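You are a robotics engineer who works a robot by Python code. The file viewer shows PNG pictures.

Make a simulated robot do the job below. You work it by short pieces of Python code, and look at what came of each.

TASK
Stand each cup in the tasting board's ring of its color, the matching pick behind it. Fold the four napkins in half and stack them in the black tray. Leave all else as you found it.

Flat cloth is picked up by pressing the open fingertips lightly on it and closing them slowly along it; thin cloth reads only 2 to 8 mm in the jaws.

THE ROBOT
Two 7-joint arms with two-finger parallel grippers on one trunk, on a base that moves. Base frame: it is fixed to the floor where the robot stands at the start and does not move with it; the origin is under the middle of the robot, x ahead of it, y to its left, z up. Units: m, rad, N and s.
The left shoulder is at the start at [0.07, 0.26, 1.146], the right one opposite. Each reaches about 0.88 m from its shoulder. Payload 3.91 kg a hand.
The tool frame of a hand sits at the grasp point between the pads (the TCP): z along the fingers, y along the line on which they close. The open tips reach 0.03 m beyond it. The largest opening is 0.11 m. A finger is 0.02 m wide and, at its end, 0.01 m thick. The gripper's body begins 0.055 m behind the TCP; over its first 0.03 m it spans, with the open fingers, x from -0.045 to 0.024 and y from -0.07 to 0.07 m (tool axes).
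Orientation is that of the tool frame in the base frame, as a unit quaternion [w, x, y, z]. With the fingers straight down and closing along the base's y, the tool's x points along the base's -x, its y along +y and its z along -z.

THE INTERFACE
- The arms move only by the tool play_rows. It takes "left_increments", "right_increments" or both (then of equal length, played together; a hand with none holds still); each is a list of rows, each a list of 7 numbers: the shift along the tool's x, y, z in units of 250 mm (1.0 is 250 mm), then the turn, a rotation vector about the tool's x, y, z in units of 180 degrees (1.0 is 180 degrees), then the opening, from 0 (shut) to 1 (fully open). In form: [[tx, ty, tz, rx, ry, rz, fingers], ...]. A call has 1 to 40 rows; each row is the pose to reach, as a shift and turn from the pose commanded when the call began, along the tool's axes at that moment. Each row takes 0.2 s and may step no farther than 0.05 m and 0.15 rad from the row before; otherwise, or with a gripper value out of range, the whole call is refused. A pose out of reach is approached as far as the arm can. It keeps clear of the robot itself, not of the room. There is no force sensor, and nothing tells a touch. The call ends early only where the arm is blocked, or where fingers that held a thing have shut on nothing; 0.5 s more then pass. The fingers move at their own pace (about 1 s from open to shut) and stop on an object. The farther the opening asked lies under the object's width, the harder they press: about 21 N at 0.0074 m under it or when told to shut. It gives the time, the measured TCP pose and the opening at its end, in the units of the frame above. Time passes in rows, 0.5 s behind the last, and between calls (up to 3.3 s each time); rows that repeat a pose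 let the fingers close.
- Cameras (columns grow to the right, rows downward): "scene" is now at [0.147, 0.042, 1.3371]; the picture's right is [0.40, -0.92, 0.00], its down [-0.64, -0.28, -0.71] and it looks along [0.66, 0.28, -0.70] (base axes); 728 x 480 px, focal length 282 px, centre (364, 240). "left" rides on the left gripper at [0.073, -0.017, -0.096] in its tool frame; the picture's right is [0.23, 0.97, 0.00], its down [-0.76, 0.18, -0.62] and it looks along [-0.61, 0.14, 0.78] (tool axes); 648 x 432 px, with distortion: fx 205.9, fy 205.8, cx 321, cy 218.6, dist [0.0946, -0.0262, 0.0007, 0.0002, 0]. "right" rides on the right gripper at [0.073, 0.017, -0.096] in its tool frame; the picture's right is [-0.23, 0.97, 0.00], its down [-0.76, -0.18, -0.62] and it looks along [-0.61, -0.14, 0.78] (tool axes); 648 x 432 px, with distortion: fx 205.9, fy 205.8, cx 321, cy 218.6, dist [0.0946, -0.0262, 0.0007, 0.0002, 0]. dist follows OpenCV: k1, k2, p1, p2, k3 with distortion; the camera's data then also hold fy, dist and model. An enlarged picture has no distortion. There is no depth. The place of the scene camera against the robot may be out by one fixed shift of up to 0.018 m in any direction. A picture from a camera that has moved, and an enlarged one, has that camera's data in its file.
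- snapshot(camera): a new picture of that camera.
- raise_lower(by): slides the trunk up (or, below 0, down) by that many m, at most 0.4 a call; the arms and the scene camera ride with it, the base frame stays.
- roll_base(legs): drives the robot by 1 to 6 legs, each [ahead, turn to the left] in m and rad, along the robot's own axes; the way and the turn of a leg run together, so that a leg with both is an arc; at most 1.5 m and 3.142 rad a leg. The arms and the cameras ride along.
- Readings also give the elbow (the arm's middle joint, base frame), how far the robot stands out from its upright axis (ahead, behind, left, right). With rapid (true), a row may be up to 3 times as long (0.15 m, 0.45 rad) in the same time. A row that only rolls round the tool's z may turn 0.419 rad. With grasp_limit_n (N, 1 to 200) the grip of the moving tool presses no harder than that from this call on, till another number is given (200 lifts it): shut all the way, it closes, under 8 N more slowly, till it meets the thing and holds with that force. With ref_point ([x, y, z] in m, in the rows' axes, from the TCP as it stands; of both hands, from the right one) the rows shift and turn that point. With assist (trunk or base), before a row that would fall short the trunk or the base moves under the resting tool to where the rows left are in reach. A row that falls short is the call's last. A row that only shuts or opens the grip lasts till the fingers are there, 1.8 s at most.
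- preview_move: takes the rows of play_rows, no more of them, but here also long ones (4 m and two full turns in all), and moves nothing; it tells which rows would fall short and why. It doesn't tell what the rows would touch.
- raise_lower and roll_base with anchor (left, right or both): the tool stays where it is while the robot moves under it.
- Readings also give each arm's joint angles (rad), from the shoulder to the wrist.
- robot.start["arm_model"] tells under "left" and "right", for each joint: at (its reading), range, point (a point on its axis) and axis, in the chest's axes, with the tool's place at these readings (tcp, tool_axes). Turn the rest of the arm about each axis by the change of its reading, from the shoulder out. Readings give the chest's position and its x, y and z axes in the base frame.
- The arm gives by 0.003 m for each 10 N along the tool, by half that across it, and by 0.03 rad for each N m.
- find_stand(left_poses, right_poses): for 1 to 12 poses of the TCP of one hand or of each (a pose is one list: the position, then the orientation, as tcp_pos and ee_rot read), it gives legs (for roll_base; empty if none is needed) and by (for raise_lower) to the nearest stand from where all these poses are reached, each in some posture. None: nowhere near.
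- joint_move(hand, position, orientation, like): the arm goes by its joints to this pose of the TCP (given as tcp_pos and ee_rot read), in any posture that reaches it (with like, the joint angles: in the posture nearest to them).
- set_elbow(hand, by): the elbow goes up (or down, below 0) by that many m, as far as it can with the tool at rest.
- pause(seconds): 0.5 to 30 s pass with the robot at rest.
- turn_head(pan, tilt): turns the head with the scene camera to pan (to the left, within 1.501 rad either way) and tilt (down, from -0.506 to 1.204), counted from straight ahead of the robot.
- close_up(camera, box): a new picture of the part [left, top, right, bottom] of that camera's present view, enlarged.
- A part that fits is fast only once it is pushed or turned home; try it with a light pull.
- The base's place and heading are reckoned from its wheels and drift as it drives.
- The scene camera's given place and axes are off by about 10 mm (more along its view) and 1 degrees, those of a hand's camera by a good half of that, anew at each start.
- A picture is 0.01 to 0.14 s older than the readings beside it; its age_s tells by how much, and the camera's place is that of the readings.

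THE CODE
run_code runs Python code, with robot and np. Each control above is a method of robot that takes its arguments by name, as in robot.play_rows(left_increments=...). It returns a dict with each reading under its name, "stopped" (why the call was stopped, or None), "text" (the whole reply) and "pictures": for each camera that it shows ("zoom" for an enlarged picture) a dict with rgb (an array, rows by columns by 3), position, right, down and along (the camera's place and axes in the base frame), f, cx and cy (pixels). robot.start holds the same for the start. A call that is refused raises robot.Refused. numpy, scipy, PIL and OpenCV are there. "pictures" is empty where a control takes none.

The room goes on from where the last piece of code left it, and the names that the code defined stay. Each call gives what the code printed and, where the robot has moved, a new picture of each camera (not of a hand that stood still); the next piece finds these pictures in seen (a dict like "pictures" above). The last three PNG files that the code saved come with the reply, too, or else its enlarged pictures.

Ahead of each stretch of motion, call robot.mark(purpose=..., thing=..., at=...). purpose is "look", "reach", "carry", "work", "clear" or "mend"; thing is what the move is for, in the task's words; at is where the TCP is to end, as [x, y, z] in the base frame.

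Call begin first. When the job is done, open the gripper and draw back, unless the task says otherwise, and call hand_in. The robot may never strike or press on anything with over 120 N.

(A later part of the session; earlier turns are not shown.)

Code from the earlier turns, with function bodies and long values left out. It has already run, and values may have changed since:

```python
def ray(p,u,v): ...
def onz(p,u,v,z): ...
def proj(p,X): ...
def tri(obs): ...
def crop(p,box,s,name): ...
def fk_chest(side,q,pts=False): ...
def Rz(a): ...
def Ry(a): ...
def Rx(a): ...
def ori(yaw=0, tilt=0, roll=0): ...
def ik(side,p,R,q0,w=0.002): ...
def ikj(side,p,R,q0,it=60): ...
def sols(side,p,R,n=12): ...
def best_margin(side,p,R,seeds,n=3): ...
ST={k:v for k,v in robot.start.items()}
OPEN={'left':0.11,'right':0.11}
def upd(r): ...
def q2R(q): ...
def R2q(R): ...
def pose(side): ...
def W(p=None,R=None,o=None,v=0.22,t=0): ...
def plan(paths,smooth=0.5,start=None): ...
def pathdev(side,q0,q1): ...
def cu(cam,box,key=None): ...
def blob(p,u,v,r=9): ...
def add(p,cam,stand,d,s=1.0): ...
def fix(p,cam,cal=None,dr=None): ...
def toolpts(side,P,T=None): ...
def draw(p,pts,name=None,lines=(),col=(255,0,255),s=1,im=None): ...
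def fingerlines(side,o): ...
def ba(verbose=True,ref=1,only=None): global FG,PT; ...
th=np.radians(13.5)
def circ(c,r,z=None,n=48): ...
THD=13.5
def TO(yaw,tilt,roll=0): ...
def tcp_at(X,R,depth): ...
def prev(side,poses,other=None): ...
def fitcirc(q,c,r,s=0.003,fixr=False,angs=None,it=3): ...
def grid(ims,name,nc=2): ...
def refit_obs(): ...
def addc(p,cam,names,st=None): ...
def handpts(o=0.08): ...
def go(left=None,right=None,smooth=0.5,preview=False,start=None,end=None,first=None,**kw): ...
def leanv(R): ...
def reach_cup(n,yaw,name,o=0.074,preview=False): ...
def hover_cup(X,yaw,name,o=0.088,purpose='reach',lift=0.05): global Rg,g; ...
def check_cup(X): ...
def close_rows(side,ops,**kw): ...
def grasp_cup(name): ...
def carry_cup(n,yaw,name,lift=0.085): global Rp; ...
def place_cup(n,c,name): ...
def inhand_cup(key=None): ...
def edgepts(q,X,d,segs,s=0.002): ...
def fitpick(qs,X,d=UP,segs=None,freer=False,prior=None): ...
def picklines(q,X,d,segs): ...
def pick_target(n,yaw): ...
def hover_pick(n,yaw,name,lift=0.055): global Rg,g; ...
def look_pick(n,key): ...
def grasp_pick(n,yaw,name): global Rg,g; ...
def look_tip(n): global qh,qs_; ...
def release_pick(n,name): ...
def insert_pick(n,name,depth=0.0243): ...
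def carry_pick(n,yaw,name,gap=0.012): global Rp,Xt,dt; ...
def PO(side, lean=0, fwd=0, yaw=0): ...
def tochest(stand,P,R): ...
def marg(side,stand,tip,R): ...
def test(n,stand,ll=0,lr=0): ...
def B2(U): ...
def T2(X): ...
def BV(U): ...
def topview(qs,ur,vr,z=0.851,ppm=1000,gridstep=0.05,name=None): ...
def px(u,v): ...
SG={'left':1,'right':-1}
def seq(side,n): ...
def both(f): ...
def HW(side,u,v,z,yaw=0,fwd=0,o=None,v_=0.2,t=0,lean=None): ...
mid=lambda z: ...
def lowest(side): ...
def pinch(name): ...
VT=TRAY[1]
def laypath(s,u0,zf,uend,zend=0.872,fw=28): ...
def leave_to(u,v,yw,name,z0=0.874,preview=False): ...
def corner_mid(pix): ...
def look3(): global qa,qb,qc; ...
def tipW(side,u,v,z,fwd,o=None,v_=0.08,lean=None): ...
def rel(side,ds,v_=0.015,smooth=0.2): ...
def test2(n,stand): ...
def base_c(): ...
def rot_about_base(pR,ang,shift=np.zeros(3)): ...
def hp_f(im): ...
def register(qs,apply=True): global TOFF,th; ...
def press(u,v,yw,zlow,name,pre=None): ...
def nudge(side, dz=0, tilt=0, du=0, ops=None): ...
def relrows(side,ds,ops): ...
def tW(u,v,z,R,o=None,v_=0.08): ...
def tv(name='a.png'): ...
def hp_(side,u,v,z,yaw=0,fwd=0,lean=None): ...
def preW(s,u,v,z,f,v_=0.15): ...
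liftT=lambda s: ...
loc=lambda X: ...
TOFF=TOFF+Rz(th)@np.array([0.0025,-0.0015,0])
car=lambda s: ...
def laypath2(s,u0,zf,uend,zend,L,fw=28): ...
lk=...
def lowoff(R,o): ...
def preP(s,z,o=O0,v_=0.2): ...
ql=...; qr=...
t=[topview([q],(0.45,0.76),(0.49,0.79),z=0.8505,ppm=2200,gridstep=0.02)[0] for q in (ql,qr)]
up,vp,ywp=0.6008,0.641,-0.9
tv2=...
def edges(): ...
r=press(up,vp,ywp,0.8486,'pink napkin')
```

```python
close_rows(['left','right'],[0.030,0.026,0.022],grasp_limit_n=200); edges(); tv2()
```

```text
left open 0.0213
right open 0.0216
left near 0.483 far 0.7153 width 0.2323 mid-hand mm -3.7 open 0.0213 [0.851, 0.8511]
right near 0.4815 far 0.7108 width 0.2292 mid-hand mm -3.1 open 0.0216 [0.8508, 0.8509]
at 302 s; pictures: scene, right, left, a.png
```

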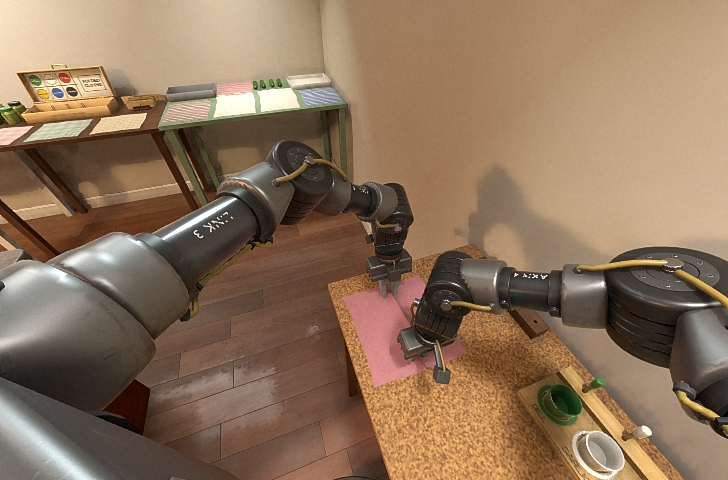

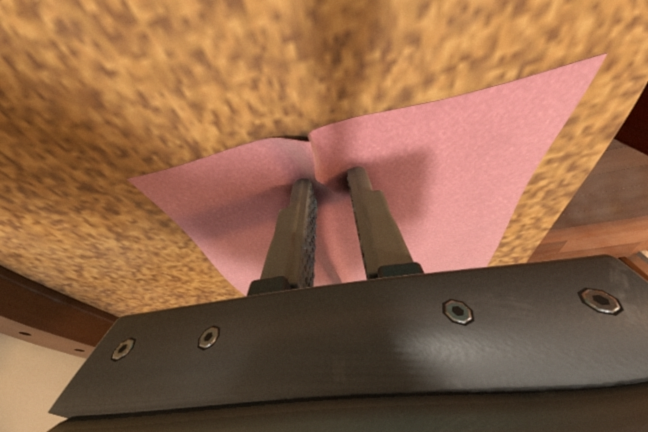

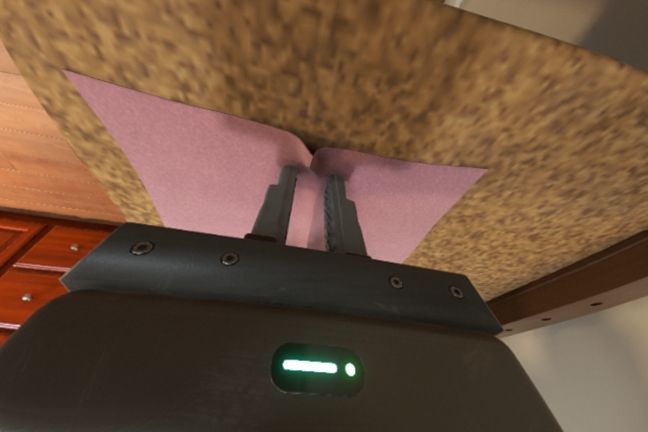

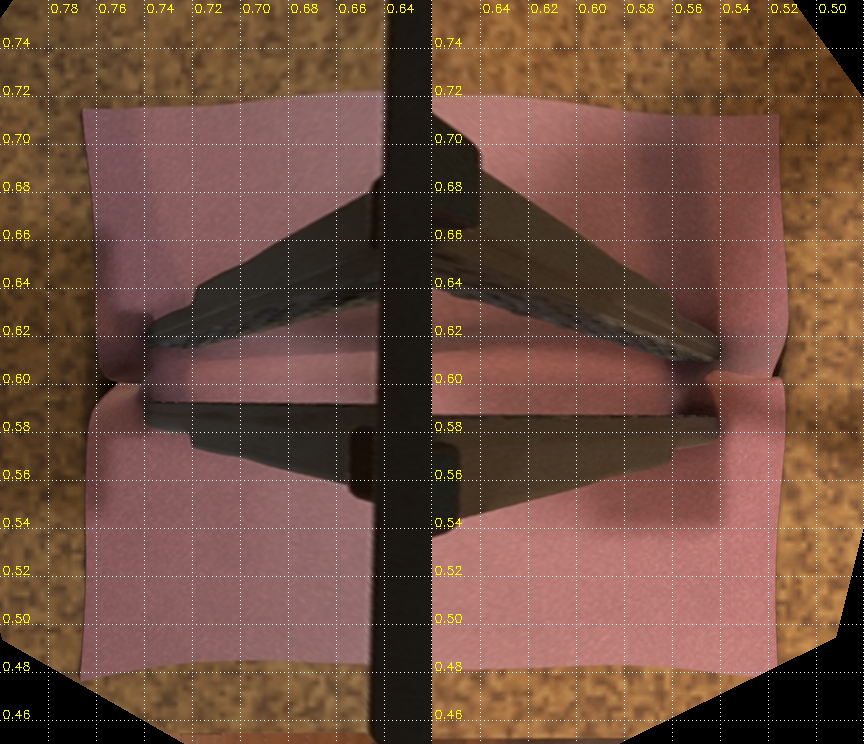

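```python
ops=[0.022,0.018,0.014,0.011]
rowsR=[[0,(0.022-o)/2*0.8/0.25,0,0.7/180,0,0,o/0.11] for o in ops]
rowsL=[[0,0,0,0.3/180*-1,0,0,o/0.11] for o in ops]
r=upd(robot.play_rows(left_increments=rowsL,right_increments=rowsR)); OPEN['left']=OPEN['right']=0.011
edges(); tv2(); grid([cu('left',[250,110,390,204])['rgb'],cu('right',[240,110,380,204])['rgb']],'b.png')
```

```text
left near 0.4838 far 0.7095 width 0.2258 mid-hand mm -7.0 open 0.0114 [0.8511, 0.8512]
right near 0.4842 far 0.6962 width 0.212 mid-hand mm -5.7 open 0.0096 [0.8509, 0.8508]
at 303 s; pictures: scene, right, left, a.png, b.png
```

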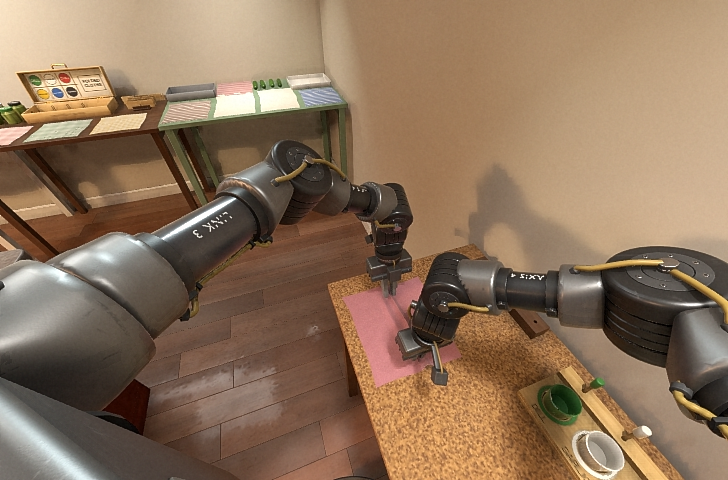

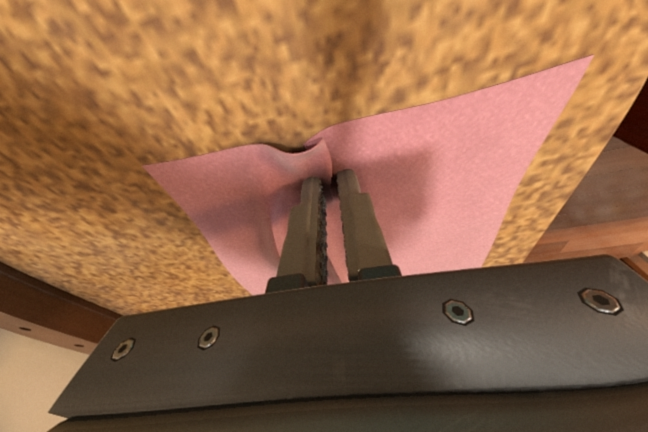

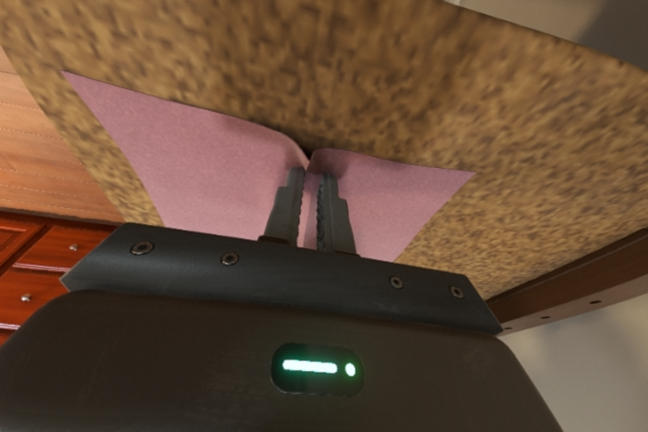

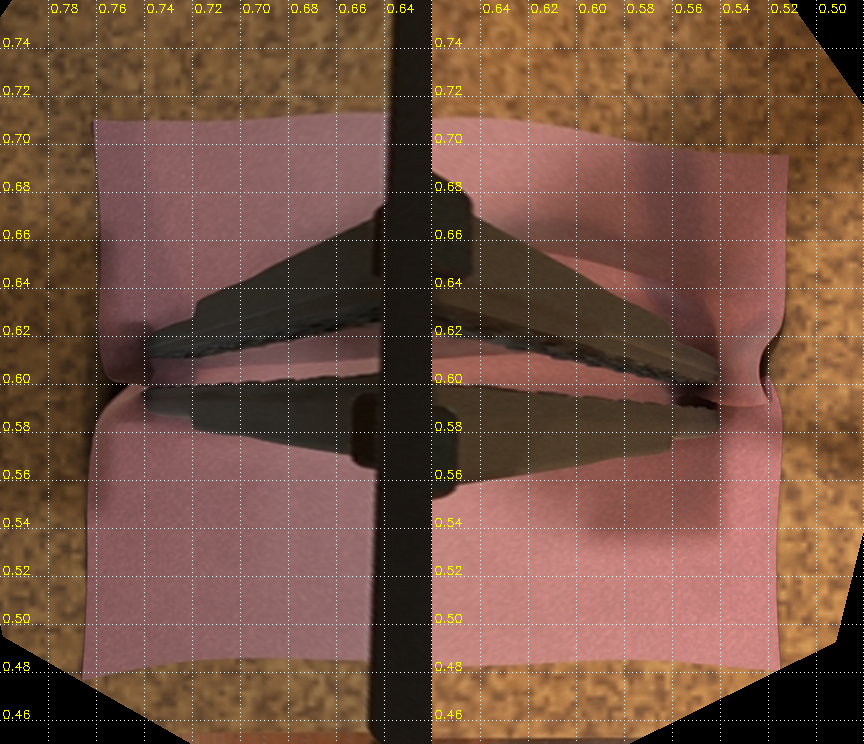

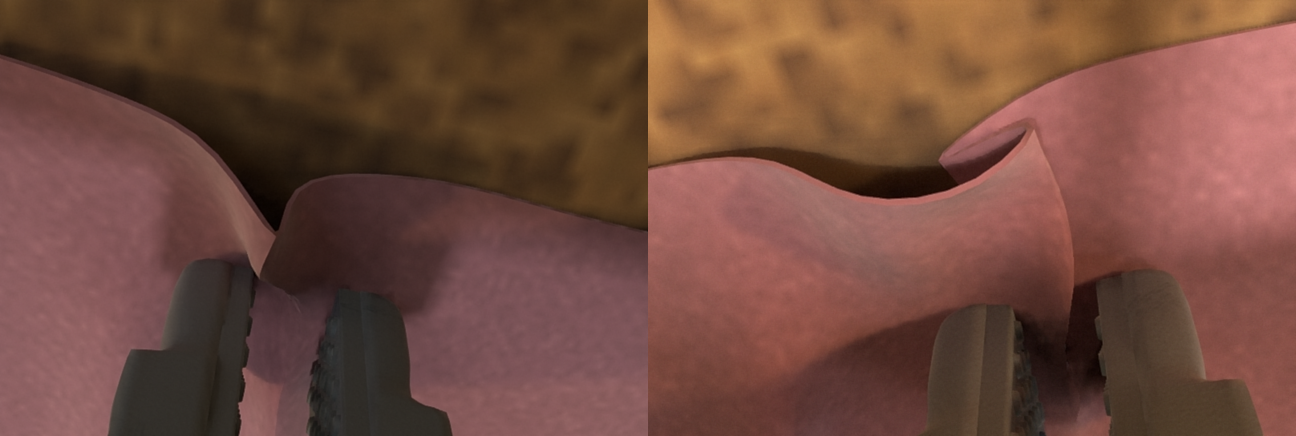

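```python
ops=[0.007,0.003,0.0,0.0]; sh=[0.0015,0.003,0.0035,0.0035]
rowsR=[[0,d*0.6/0.25,0,0,0,0,o/0.11] for o,d in zip(ops,sh)]
rowsL=[[0,-d/0.25,0,0,0,0,o/0.11] for o,d in zip(ops,sh)]
r=upd(robot.play_rows(left_increments=rowsL,right_increments=rowsR)); OPEN['left']=OPEN['right']=0.0
edges(); tv2(); grid([cu('left',[250,110,390,204])['rgb'],cu('right',[240,110,380,204])['rgb']],'b.png')
for s in SG: P,R=pose(s); print(s,'tips',T2(P+R[:,2]*0.03))
```

```text
left near 0.4835 far 0.6968 width 0.2132 mid-hand mm -11.0 open 0.0018 [0.8511, 0.8511]
right near 0.486 far 0.6895 width 0.2035 mid-hand mm -6.4 open 0.0018 [0.8509, 0.8509]
left tips [0.6011 0.7296 0.8529]
right tips [0.5941 0.5512 0.8518]
at 305 s; pictures: scene, right, left, a.png, b.png
```

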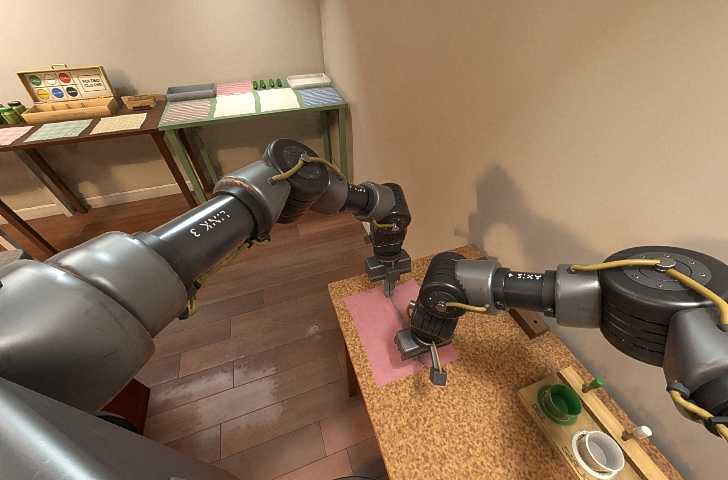

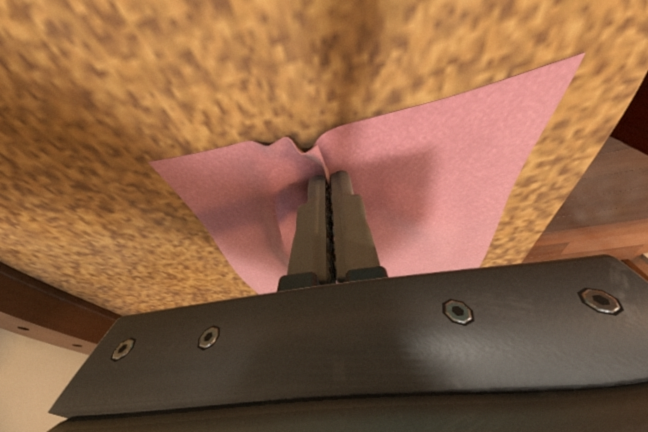

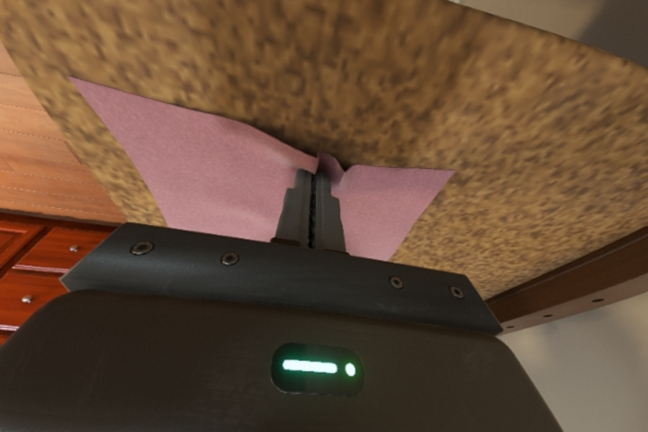

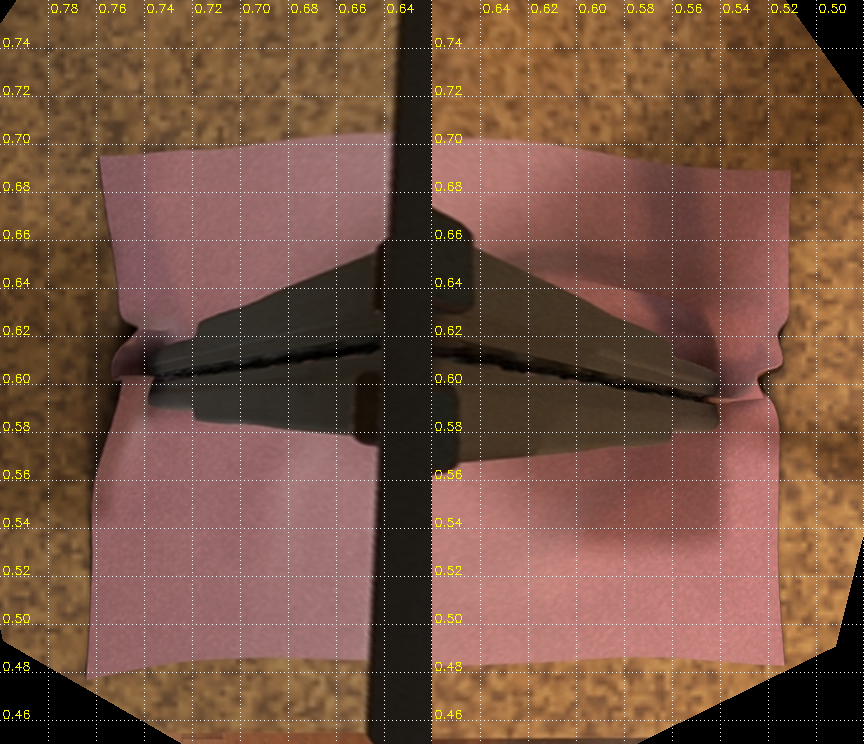

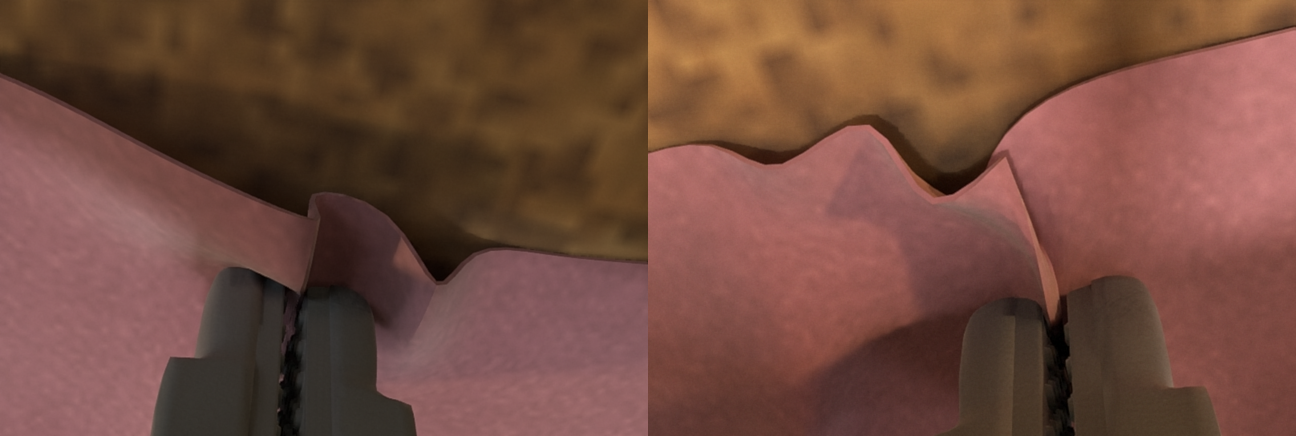

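```python
tl=T2(pose('left')[0]+pose('left')[1][:,2]*0.03); tr=T2(pose('right')[0]+pose('right')[1][:,2]*0.03)
cm=(tl+tr)/2; ywq=-np.degrees(np.arctan2(tl[0]-tr[0],tl[1]-tr[1])); hs=np.linalg.norm((tl-tr)[:2])/2; print(cm,ywq,hs)
HOFF={'left':hs,'right':-hs}
liftP=lambda s:[HW(s,cm[0],cm[1],0.877,ywq,v_=0.05),HW(s,cm[0],cm[1],0.975,ywq,v_=0.09),HW(s,cm[0]+0.003,cm[1]-0.01,1.022,ywq+2,3,v_=0.1)]
r=go(**both(liftP),preview=True)
if 'every row is in reach' in r['text']:
    robot.mark(purpose='work',thing='pink napkin',at=liftP('left')[-1]['p'].tolist())
    r=go(**both(liftP),smooth=0.7)
    a=cu('left',[200,0,440,210]);b=cu('right',[200,0,440,210]);c=cu('scene',[330,220,500,380]); grid([a['rgb'],b['rgb'],c['rgb']],'a.png')
    qa,qb,qc=fix(a,'left'),fix(b,'right'),fix(c,'scene')
    for s in SG: P,R=pose(s); print(s,'tips',T2(P+R[:,2]*0.03),ST[s+'_opening'])
```

```text
[0.5976 0.6404 0.8523] -2.232766477674643 0.0892336781484869
13 rows: every row is in reach
left tcp(uv) [0.5993 0.7256 1.0496] open 0.0018 q [1.77, 0.281, -2.061, 1.346, -1.096, 0.44, 0.286]
right tcp(uv) [0.5979 0.5382 1.0496] open 0.0018 q [1.752, -0.068, -1.859, 1.761, -1.248, 0.021, 2.639]
left tips [0.6004 0.7204 1.0201] 0.0018
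right tips [0.5995 0.5407 1.0197] 0.0018
at 308 s; pictures: scene, right, left, a.png
```

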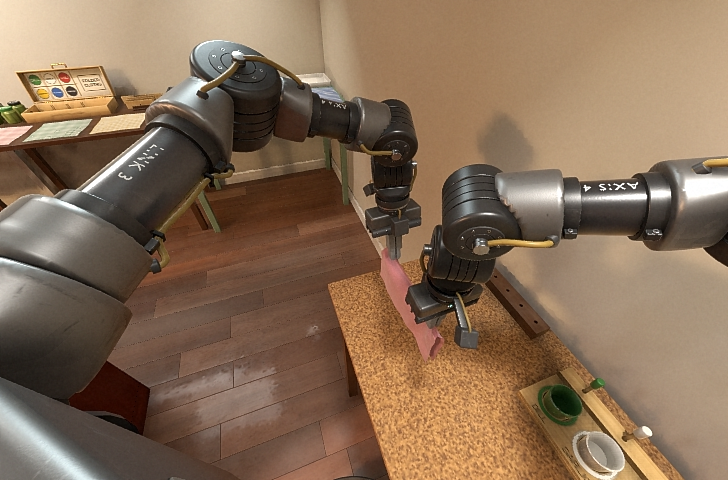

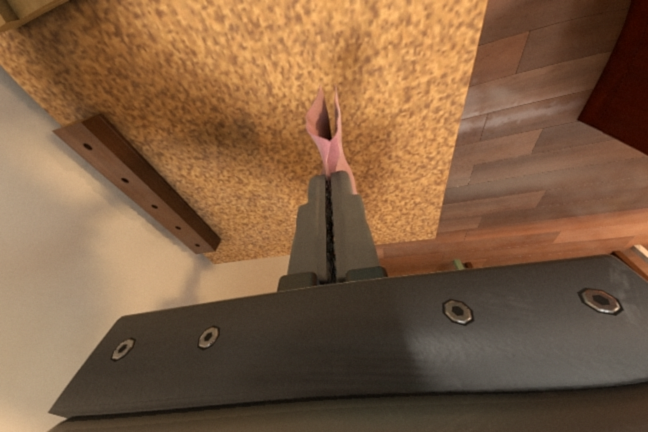

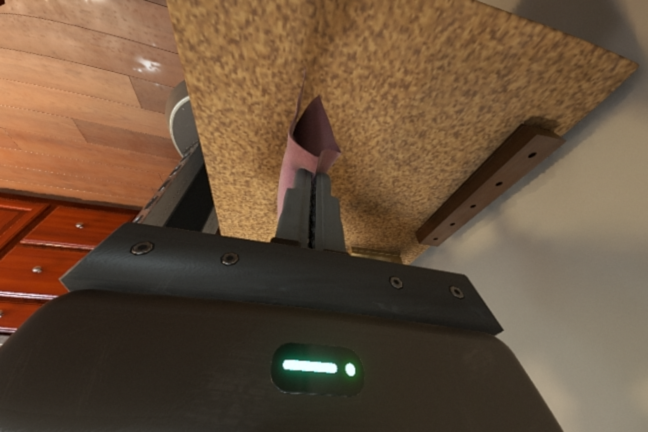

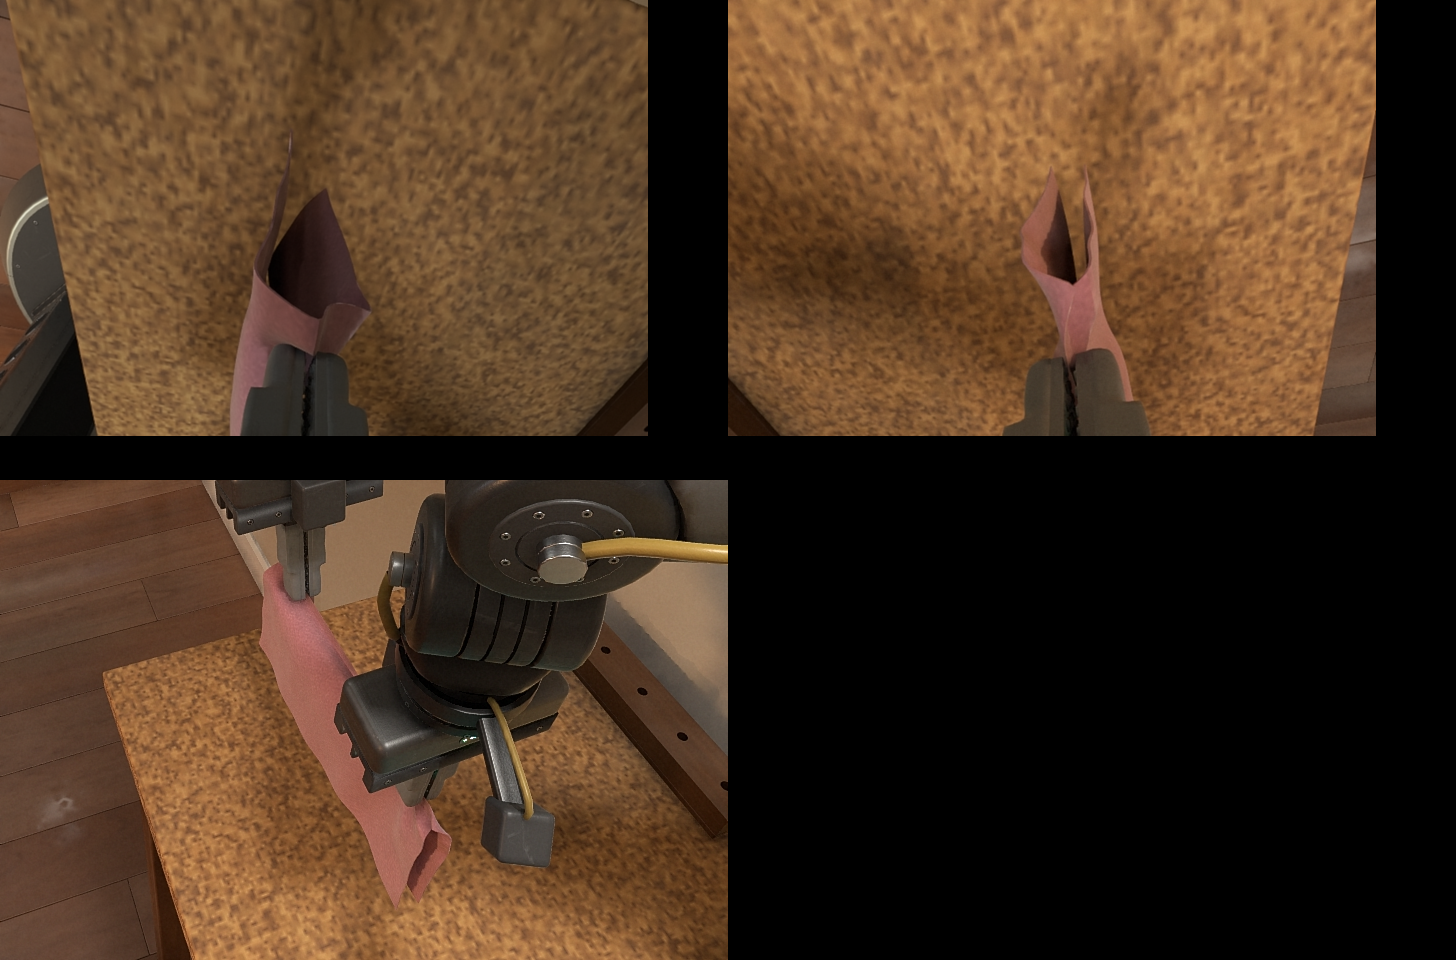

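```python
for nm,o in dict(NR=[(qb,1086-728,168),(qc,396,906-480)],FR=[(qb,1052-728,168),(qc,418,902-480)],NL=[(qa,291,133),(qc,260,642-480)]).items():
    X,d=tri(o); print(nm,T2(X).round(4),np.round(d,4))
for z in (0.90,0.91,0.92): print('FL',T2(onz(qa,326,188,z)).round(4),'NL',T2(onz(qa,291,133,z)).round(4))
hdn=ST['robot x, y, heading'][2]; print(np.degrees(hdn)-THD,T2(base_c()))
BACK=0.17; HT=-18.0
TURNB=np.radians(HT)-(hdn-th); shiftB=-np.array([np.cos(hdn),np.sin(hdn),0])*BACK; print(TURNB,T2(base_c()+shiftB))
def preB(s,u,v,z,f,v_=0.15):
    p,R=rot_about_base(hp_(s,u,v,z,0,f),-TURNB,shiftB); return W(p,R,None,v_)
e_={s:preB(s,0.585,-0.15,1.045,12) for s in SG}
ce=T2((e_['left']['p']+e_['right']['p'])/2); print(ce,[T2(e_[s]['p']).round(3) for s in SG])
ya=-np.degrees(TURNB)
sw=lambda s:[HW(s,0.6+(ce[0]-0.6)*k,0.63+(ce[1]-0.63)*k,1.045,ya*k,3+9*k,v_=0.15) for k in (0.33,0.66)]+[e_[s]]
go(**both(sw),smooth=0.7,preview=True);
```

```text
NR [0.5869 0.5053 0.9439] [0.0016 0.0016]
FR [0.5973 0.4996 0.9565] [0.0011 0.0011]
NL [0.588  0.7597 0.9234] [0.003 0.003]
FL [0.605  0.7369 0.9   ] NL [0.5851 0.7548 0.9   ]
FL [0.6042 0.7402 0.91  ] NL [0.5851 0.7573 0.91  ]
FL [0.6034 0.7435 0.92  ] NL [0.5851 0.7599 0.92  ]
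46.56195368829932 [0.304  0.1929 0.    ]
-1.1268186633809198 [0.1871 0.0695 0.    ]
[0.6693 0.453  1.0741] [array([0.585, 0.493, 1.074]), array([0.753, 0.413, 1.074])]
12 rows: every row is in reach
at 309 s; pictures: scene
```

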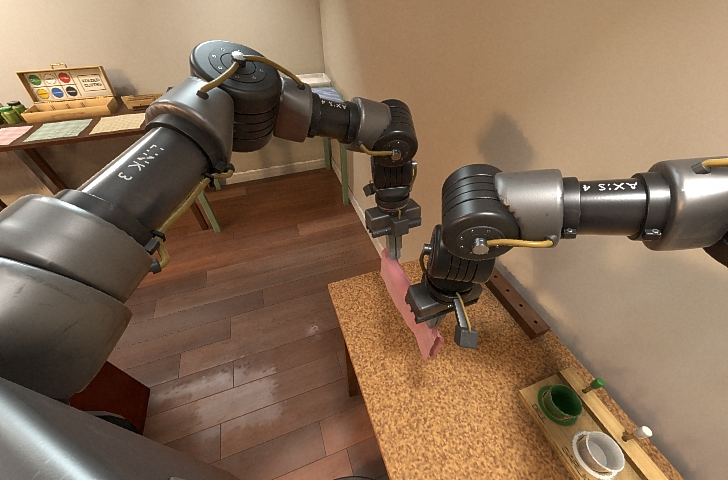

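```python
bc=T2(base_c()); stand=(bc[0],bc[1],np.degrees(hdn)-THD,ST['chest position'][2])
CA=np.array(ST['chest axes']); print(CA)
def elbow_for(s,p,R):
    pc,Rc=tochest(stand,p,R); q,e=ikj(s,pc,Rc,np.array(ST[s+'_joint angles']),40); T,RR,P,A=fk_chest(s,q,True)
    return T2(np.array(ST['chest position'])+Rz(hdn)@P[3]).round(3),q.round(2),e
print('now',T2(ST['right_elbow']),elbow_for('right',*pose('right')))
print('full',elbow_for('right',e_['right']['p'],e_['right']['R']))
print('half',elbow_for('right',*hp_('right',0.615,0.55,1.04,30,8)))
```

```text
[[ 0.4943  0.8693 -0.0001]
 [-0.8693  0.4943 -0.0002]
 [-0.0001  0.0002  1.    ]]
now [0.7558 0.3716 1.386 ] (array([0.756, 0.372, 1.386]), array([ 1.75, -0.07, -1.86,  1.76, -1.25,  0.02,  2.64]), np.float64(2.5800309127249894e-05))
full (array([0.891, 0.184, 1.412]), array([ 1.86,  0.55, -1.98,  2.17, -1.08, -0.11,  1.25]), np.float64(9.538800475562519e-05))
half (array([0.818, 0.308, 1.417]), array([ 1.84,  0.17, -1.9 ,  2.08, -1.2 , -0.07,  2.17]), np.float64(9.014337686555776e-05))
at 309 s; pictures: none, as the robot has not moved
```

```python
sw=lambda s:[HW(s,0.607,0.59,1.038,15,5,v_=0.13),HW(s,0.612,0.55,1.042,30,8,v_=0.13)]
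r=go(**both(sw),smooth=0.7,preview=True)
if 'every row is in reach' in r['text']:
    robot.mark(purpose='carry',thing='pink napkin',at=hp_('left',0.79,VT,0.885,0,28)[0].tolist())
    r=go(**both(sw),smooth=0.7); print('elbow',T2(ST['right_elbow']))
    r=upd(robot.roll_base(legs=[[-BACK,0],[0,float(TURNB)]])); print(ST['robot x, y, heading'],T2(base_c()),np.degrees(ST['robot x, y, heading'][2])-THD)
    for s in SG: P,R=pose(s); print(s,'tips',T2(P+R[:,2]*0.03),ST[s+'_opening'])
    ql,qr=fix(cu('left',[80,0,560,320]),'left'),fix(cu('right',[90,0,570,320]),'right'); qs_=fix(robot.snapshot(camera='scene')['pictures']['scene'],'scene')
    for qq in ([ql],[qr],[qs_]):
        try: register(qq,apply=False)
        except Exception as e: print(e)
```

```text
8 rows: every row is in reach
left tcp(uv) [0.5612 0.6297 1.0704] open 0.0018 q [1.751, 0.435, -1.834, 1.958, -1.124, 0.003, 1.22]
right tcp(uv) [0.6547 0.4687 1.0716] open 0.0018 q [1.836, 0.164, -1.894, 2.087, -1.21, -0.068, 2.187]
elbow [0.8176 0.309  1.417 ]
[0.1657, 0.1153, -0.061] [0.1904 0.0727 0.    ] -17.322840468787476
left tips [0.696  0.0277 1.0419] 0.0018
right tips [ 0.5969 -0.1206  1.0417] 0.0018
register: n 24 inliers 19 shift mm [ 5.2 -1.2] at [ 0.67 -0.14] turn deg -0.04 span v -0.2899999999999999 0.025000000000000355
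register: n 30 inliers 30 shift mm [ 2.6 -3.1] at [0.65 0.02] turn deg -0.01 span v -0.32499999999999996 0.2700000000000006
register: n 66 inliers 64 shift mm [ 3.3 -0.8] at [0.62 0.27] turn deg -0.03 span v -0.385 0.7950000000000012
at 316 s; pictures: scene, right, left, 530_zoom.png, 531_zoom.png
```

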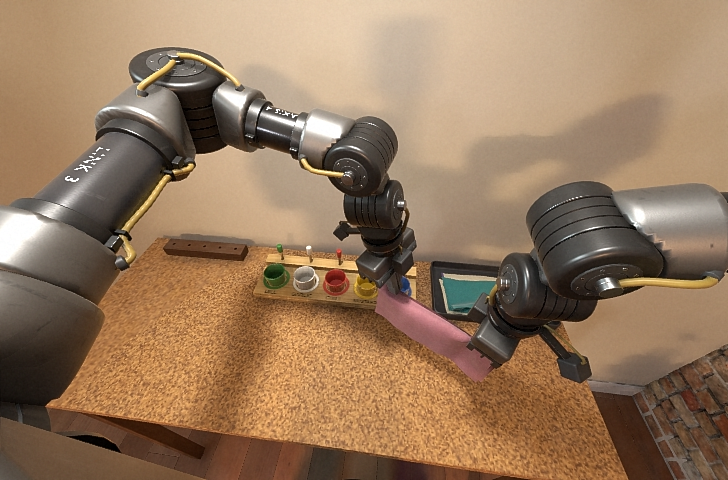

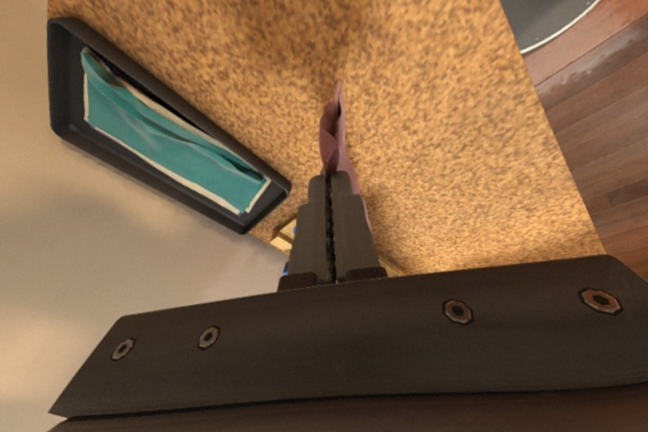

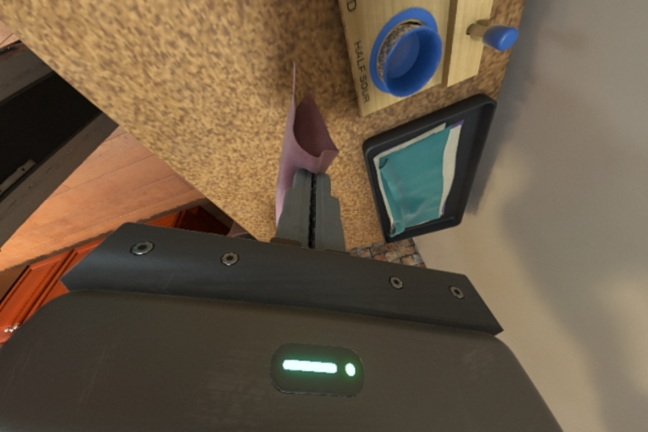

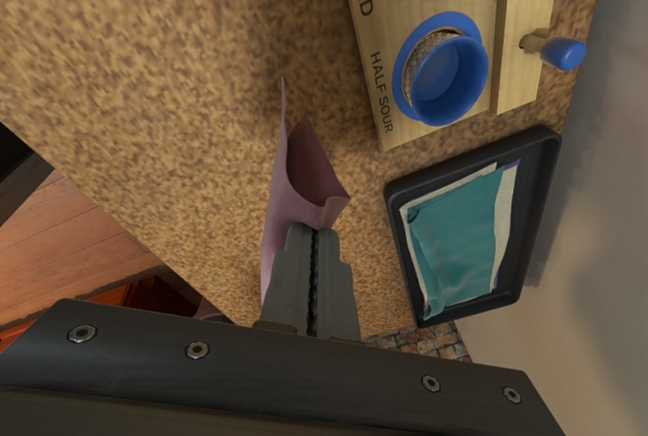

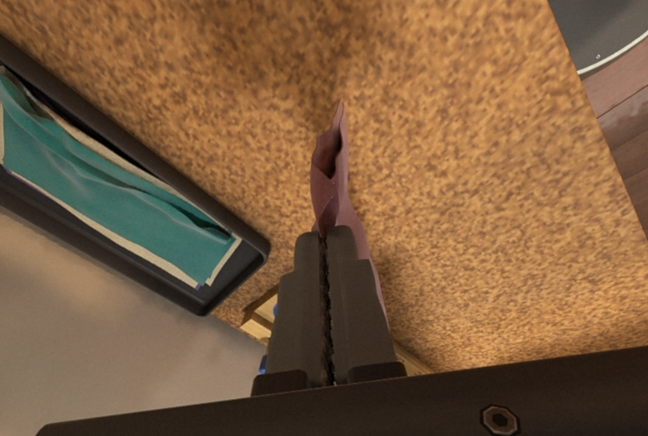

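```python
TOFF=TOFF+Rz(th)@np.array([0.0037,-0.002,0])
a=cu('left',[350,100,500,250]);b=cu('right',[50,20,290,230]); qa,qb=fix(a,'left'),fix(b,'right'); c=cu('scene',[425,255,525,321]); qc=fix(c,'scene')
c2=cu('scene',[360,275,510,390]); qc2=fix(c2,'scene')
grid([a['rgb'],b['rgb'],c['rgb'],c2['rgb']],'a.png')
```

```text
at 316 s; pictures: a.png
```

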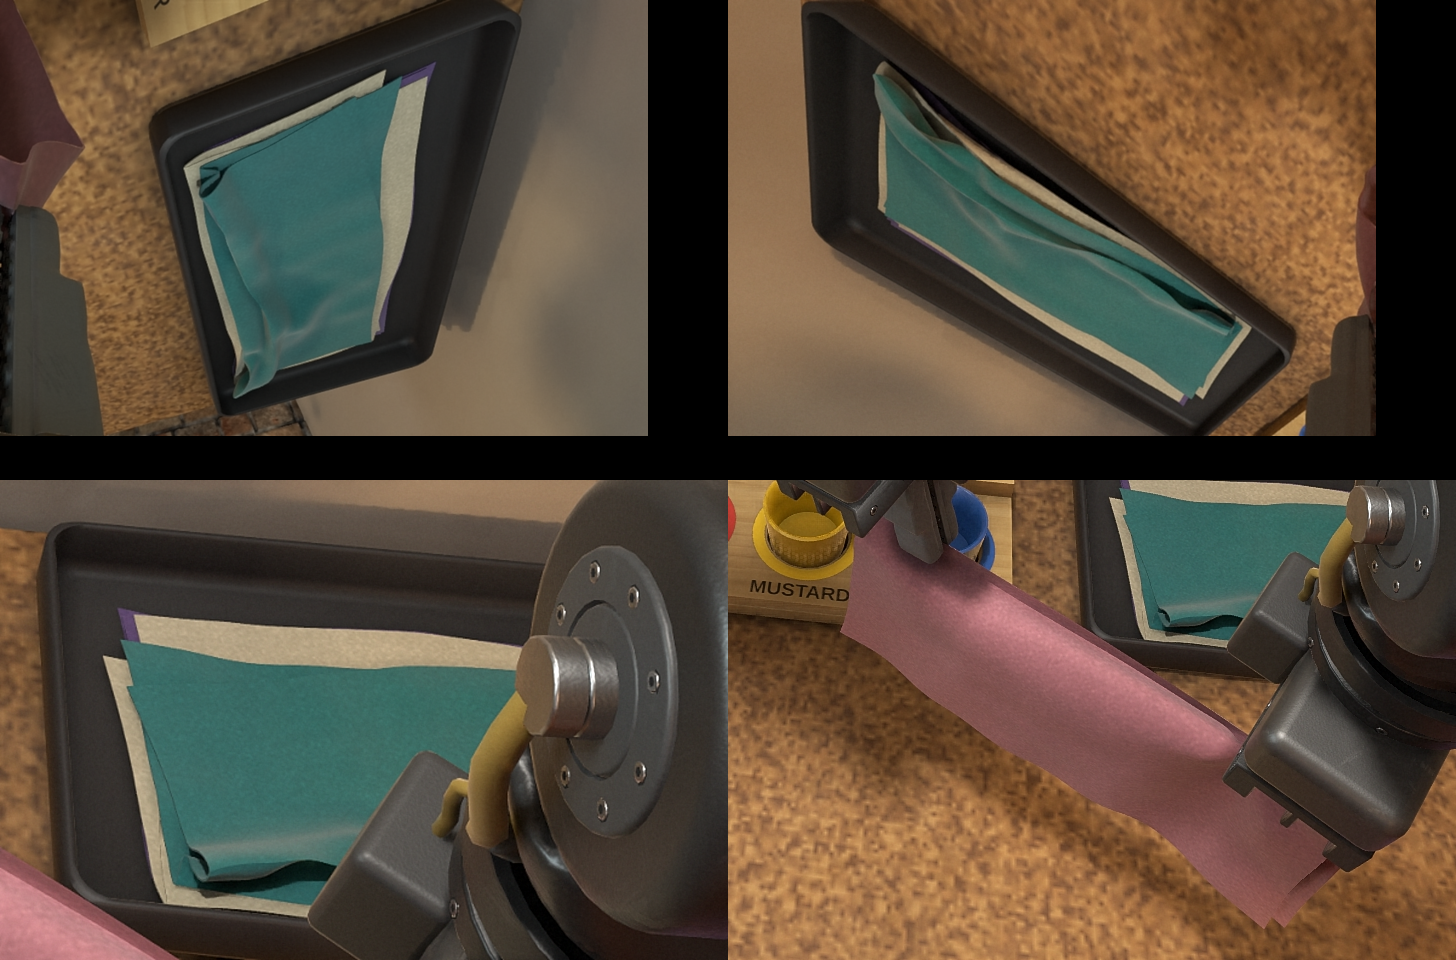

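```python
for nm,o in dict(tealRend=[(qa,236,397),(qb,876-728,76)],roll=[(qa,208,196),(qb,1226-728,331),(qc,207,876-480)],tealBL=[(qa,402,76),(qb,1186-728,401),(qc,122,641-480)],tealTL=[(qa,364,96),(qc,128,687-480)],tealFR=[(qa,371,340),(qb,886-728,213)]).items():
    X,d=tri(o); print(nm,T2(X).round(4),np.round(d,4))
for nm,o in dict(NL=[(ql,282,75),(qc2,841-728,632-480)],NR=[(qr,342,98),(qc2,1265-728,927-480)],FR=[(qr,341,98),(qc2,1285-728,926-480)]).items():
    X,d=tri(o); print(nm,T2(X).round(4),np.round(d,4))
for s in SG: P,R=pose(s); print(s,'tips',T2(P+R[:,2]*0.03))
```

```text
tealRend [ 0.7673 -0.3568  0.8779] [0.0006 0.0006]
roll [ 0.7715 -0.1308  0.8736] [0.0021 0.0016 0.0036]
tealBL [ 0.887  -0.1126  0.8574] [0.0008 0.0032 0.0027]
tealTL [ 0.865  -0.114   0.8562] [0.0029 0.0029]
tealFR [ 0.8873 -0.3608  0.8579] [0.0006 0.0006]
NL [0.7015 0.0713 0.9315] [0.0016 0.0016]
NR [ 0.5709 -0.1418  0.9269] [0.0017 0.0017]
FR [ 0.567  -0.1447  0.944 ] [0.0005 0.0005]
left tips [0.6923 0.0297 1.0419]
right tips [ 0.5932 -0.1186  1.0417]
at 316 s; pictures: none, as the robot has not moved
```

```python
VP=VT-0.002
car=lambda s:[HW(s,0.665,-0.135,1.04,-16,14,v_=0.15),HW(s,0.715,-0.215,1.036,-3,20,v_=0.15),HW(s,0.78,VP,1.03,0,24,v_=0.15),HW(s,0.86,VP,1.022,0,28,v_=0.12),HW(s,0.898,VP,1.002,0,28,v_=0.07)]
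r=go(**both(car),smooth=0.7,preview=True)
if 'every row is in reach' in r['text']:
    robot.mark(purpose='carry',thing='pink napkin',at=hp_('left',0.789,VP,0.889,0,28)[0].tolist())
    r=go(**both(car),smooth=0.7); lk()
```

```text
20 rows: every row is in reach
left tcp(uv) [ 0.8839 -0.1435  1.0281] open 0.0018 q [1.59, -0.176, -2.03, 0.764, -0.949, -0.08, 1.29]
right tcp(uv) [ 0.8832 -0.3303  1.0291] open 0.0018 q [1.59, 0.18, -2.086, 0.731, -0.71, 0.279, 0.461]
left tips [ 0.8977 -0.1488  1.002 ] 0.0018
right tips [ 0.8973 -0.3277  1.0027] 0.0018
at 322 s; pictures: scene, right, left, a.png
```

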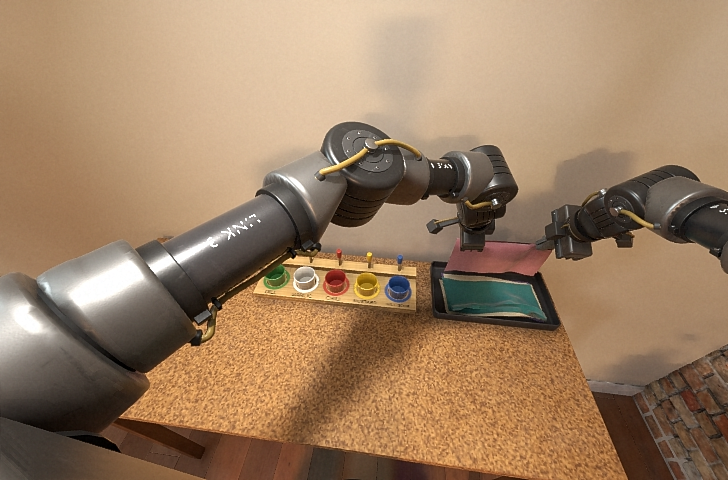

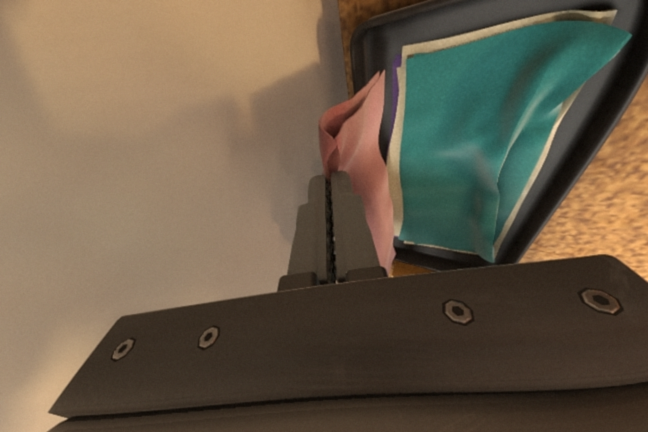

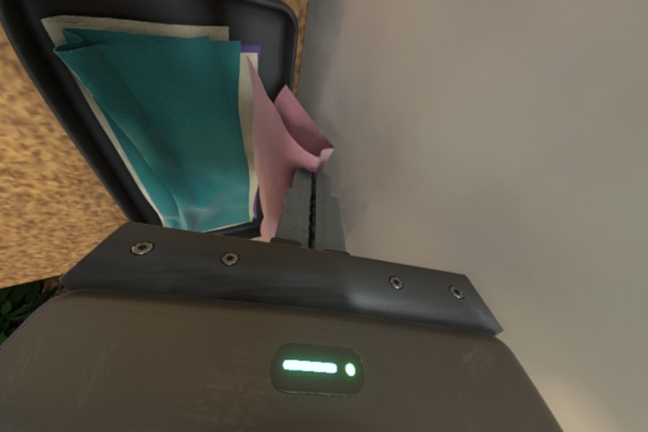

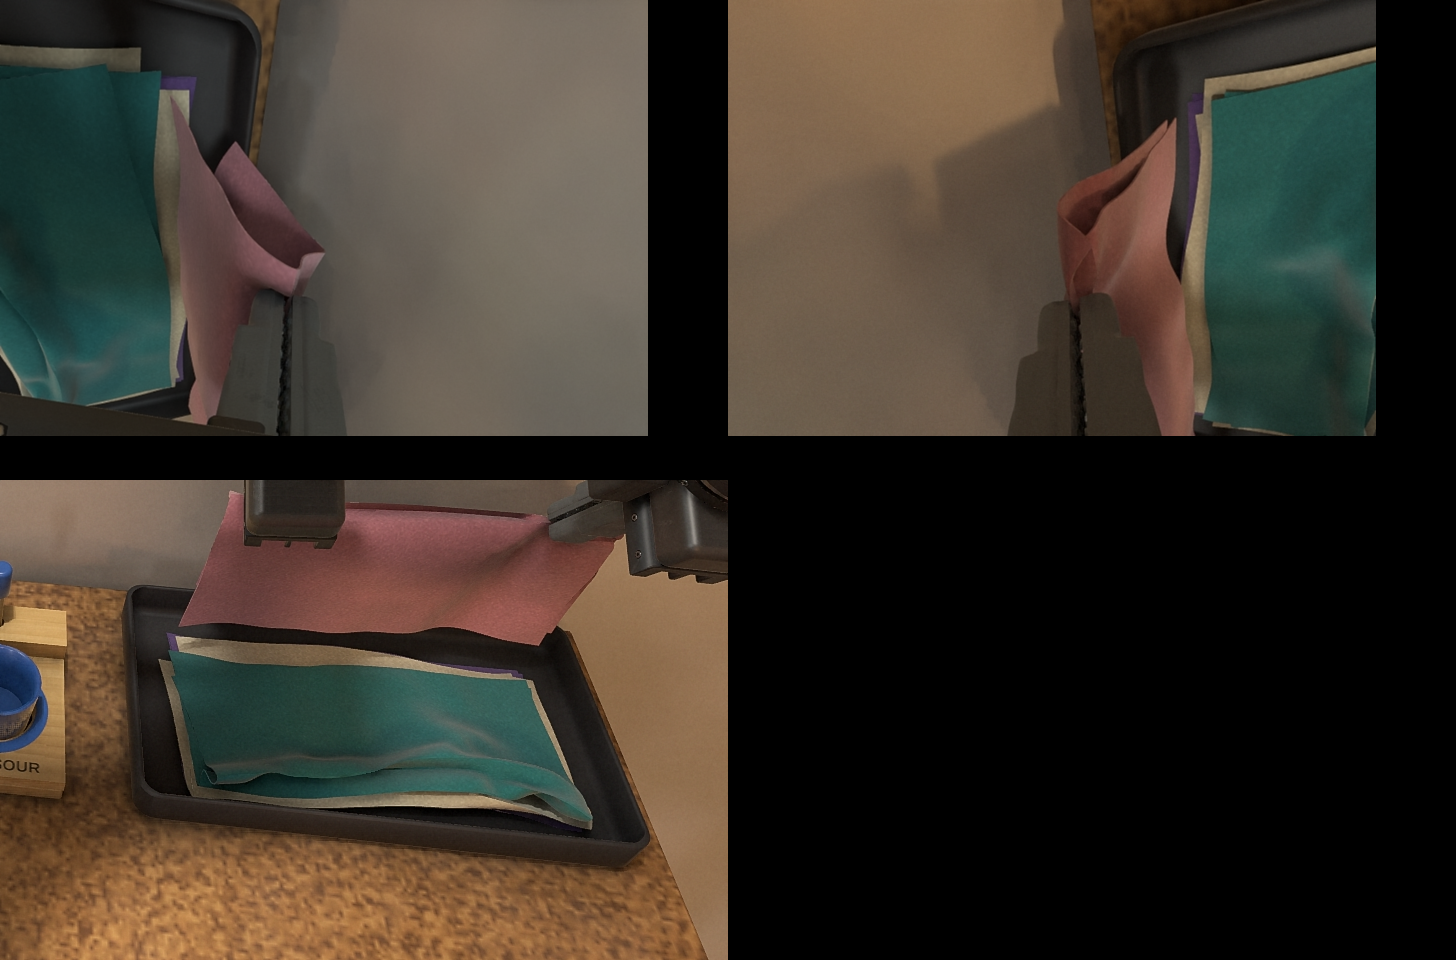

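```python
for nm,o in dict(NL=[(qa,171,97),(qc,179,146)],NR=[(qb,1176-728,118),(qc,542,165)],FR=[(qb,1167-728,120),(qc,552,154)]).items():
    X,d=tri(o); print(nm,T2(X).round(4),np.round(d,4))
for z in (0.89,0.90,0.91): print('FL',T2(onz(qa,236,142,z)).round(4))
for px_ in ((250,147),(330,151),(440,147),(500,157)):
    o,d=ray(qc,*px_); o2=T2(o); d2=Rz(-th)@d
    print(px_,[(o2+d2*(uu-o2[0])/d2[0]).round(3) for uu in (0.885,0.895)])
```

```text
NL [ 0.885  -0.114   0.8845] [0.0004 0.0004]
NR [ 0.8934 -0.3601  0.8898] [0.0002 0.0002]
FR [ 0.8941 -0.3623  0.9012] [0.0001 0.0001]
FL [ 0.9167 -0.1291  0.89  ]
FL [ 0.9128 -0.1255  0.9   ]
FL [ 0.9088 -0.1219  0.91  ]
(250, 147) [array([ 0.885, -0.161,  0.89 ]), array([ 0.895, -0.165,  0.879])]
(330, 151) [array([ 0.885, -0.215,  0.894]), array([ 0.895, -0.22 ,  0.882])]
(440, 147) [array([ 0.885, -0.284,  0.908]), array([ 0.895, -0.29 ,  0.897])]
(500, 157) [array([ 0.885, -0.325,  0.903]), array([ 0.895, -0.332,  0.892])]
at 322 s; pictures: none, as the robot has not moved
```

```python
def laypath3(s,u0,zf,uend,zend,L,fw=28):
    D=u0-uend
    pts=[(0,1.0),(0.15,0.945),(0.33,0.845),(0.54,0.675),(0.76,0.455),(0.90,0.32)]
    return [HW(s,u0-a*D,VP,max(zf+h*L,zend+0.004),0,fw,v_=0.06) for a,h in pts]+[HW(s,uend,VP,zend,0,fw,v_=0.04)]
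LP={s:laypath3(s,0.908,0.859,0.793,0.888,0.115) for s in SG}
r=go(**both(lambda s:LP[s]),preview=True)
if 'every row is in reach' in r['text']:
    r=go(**both(lambda s:LP[s])); lk()
```

```text
18 rows: every row is in reach
left tcp(uv) [ 0.7792 -0.1434  0.9147] open 0.0018 q [1.428, -0.162, -2.056, 1.08, -0.923, -0.403, 1.524]
right tcp(uv) [ 0.7788 -0.3291  0.9143] open 0.0018 q [1.452, 0.442, -2.065, 1.246, -0.555, -0.115, 0.52]
left tips [ 0.793  -0.1485  0.8886] 0.0018
right tips [ 0.7928 -0.3265  0.8879] 0.0018
at 326 s; pictures: scene, right, left, a.png
```

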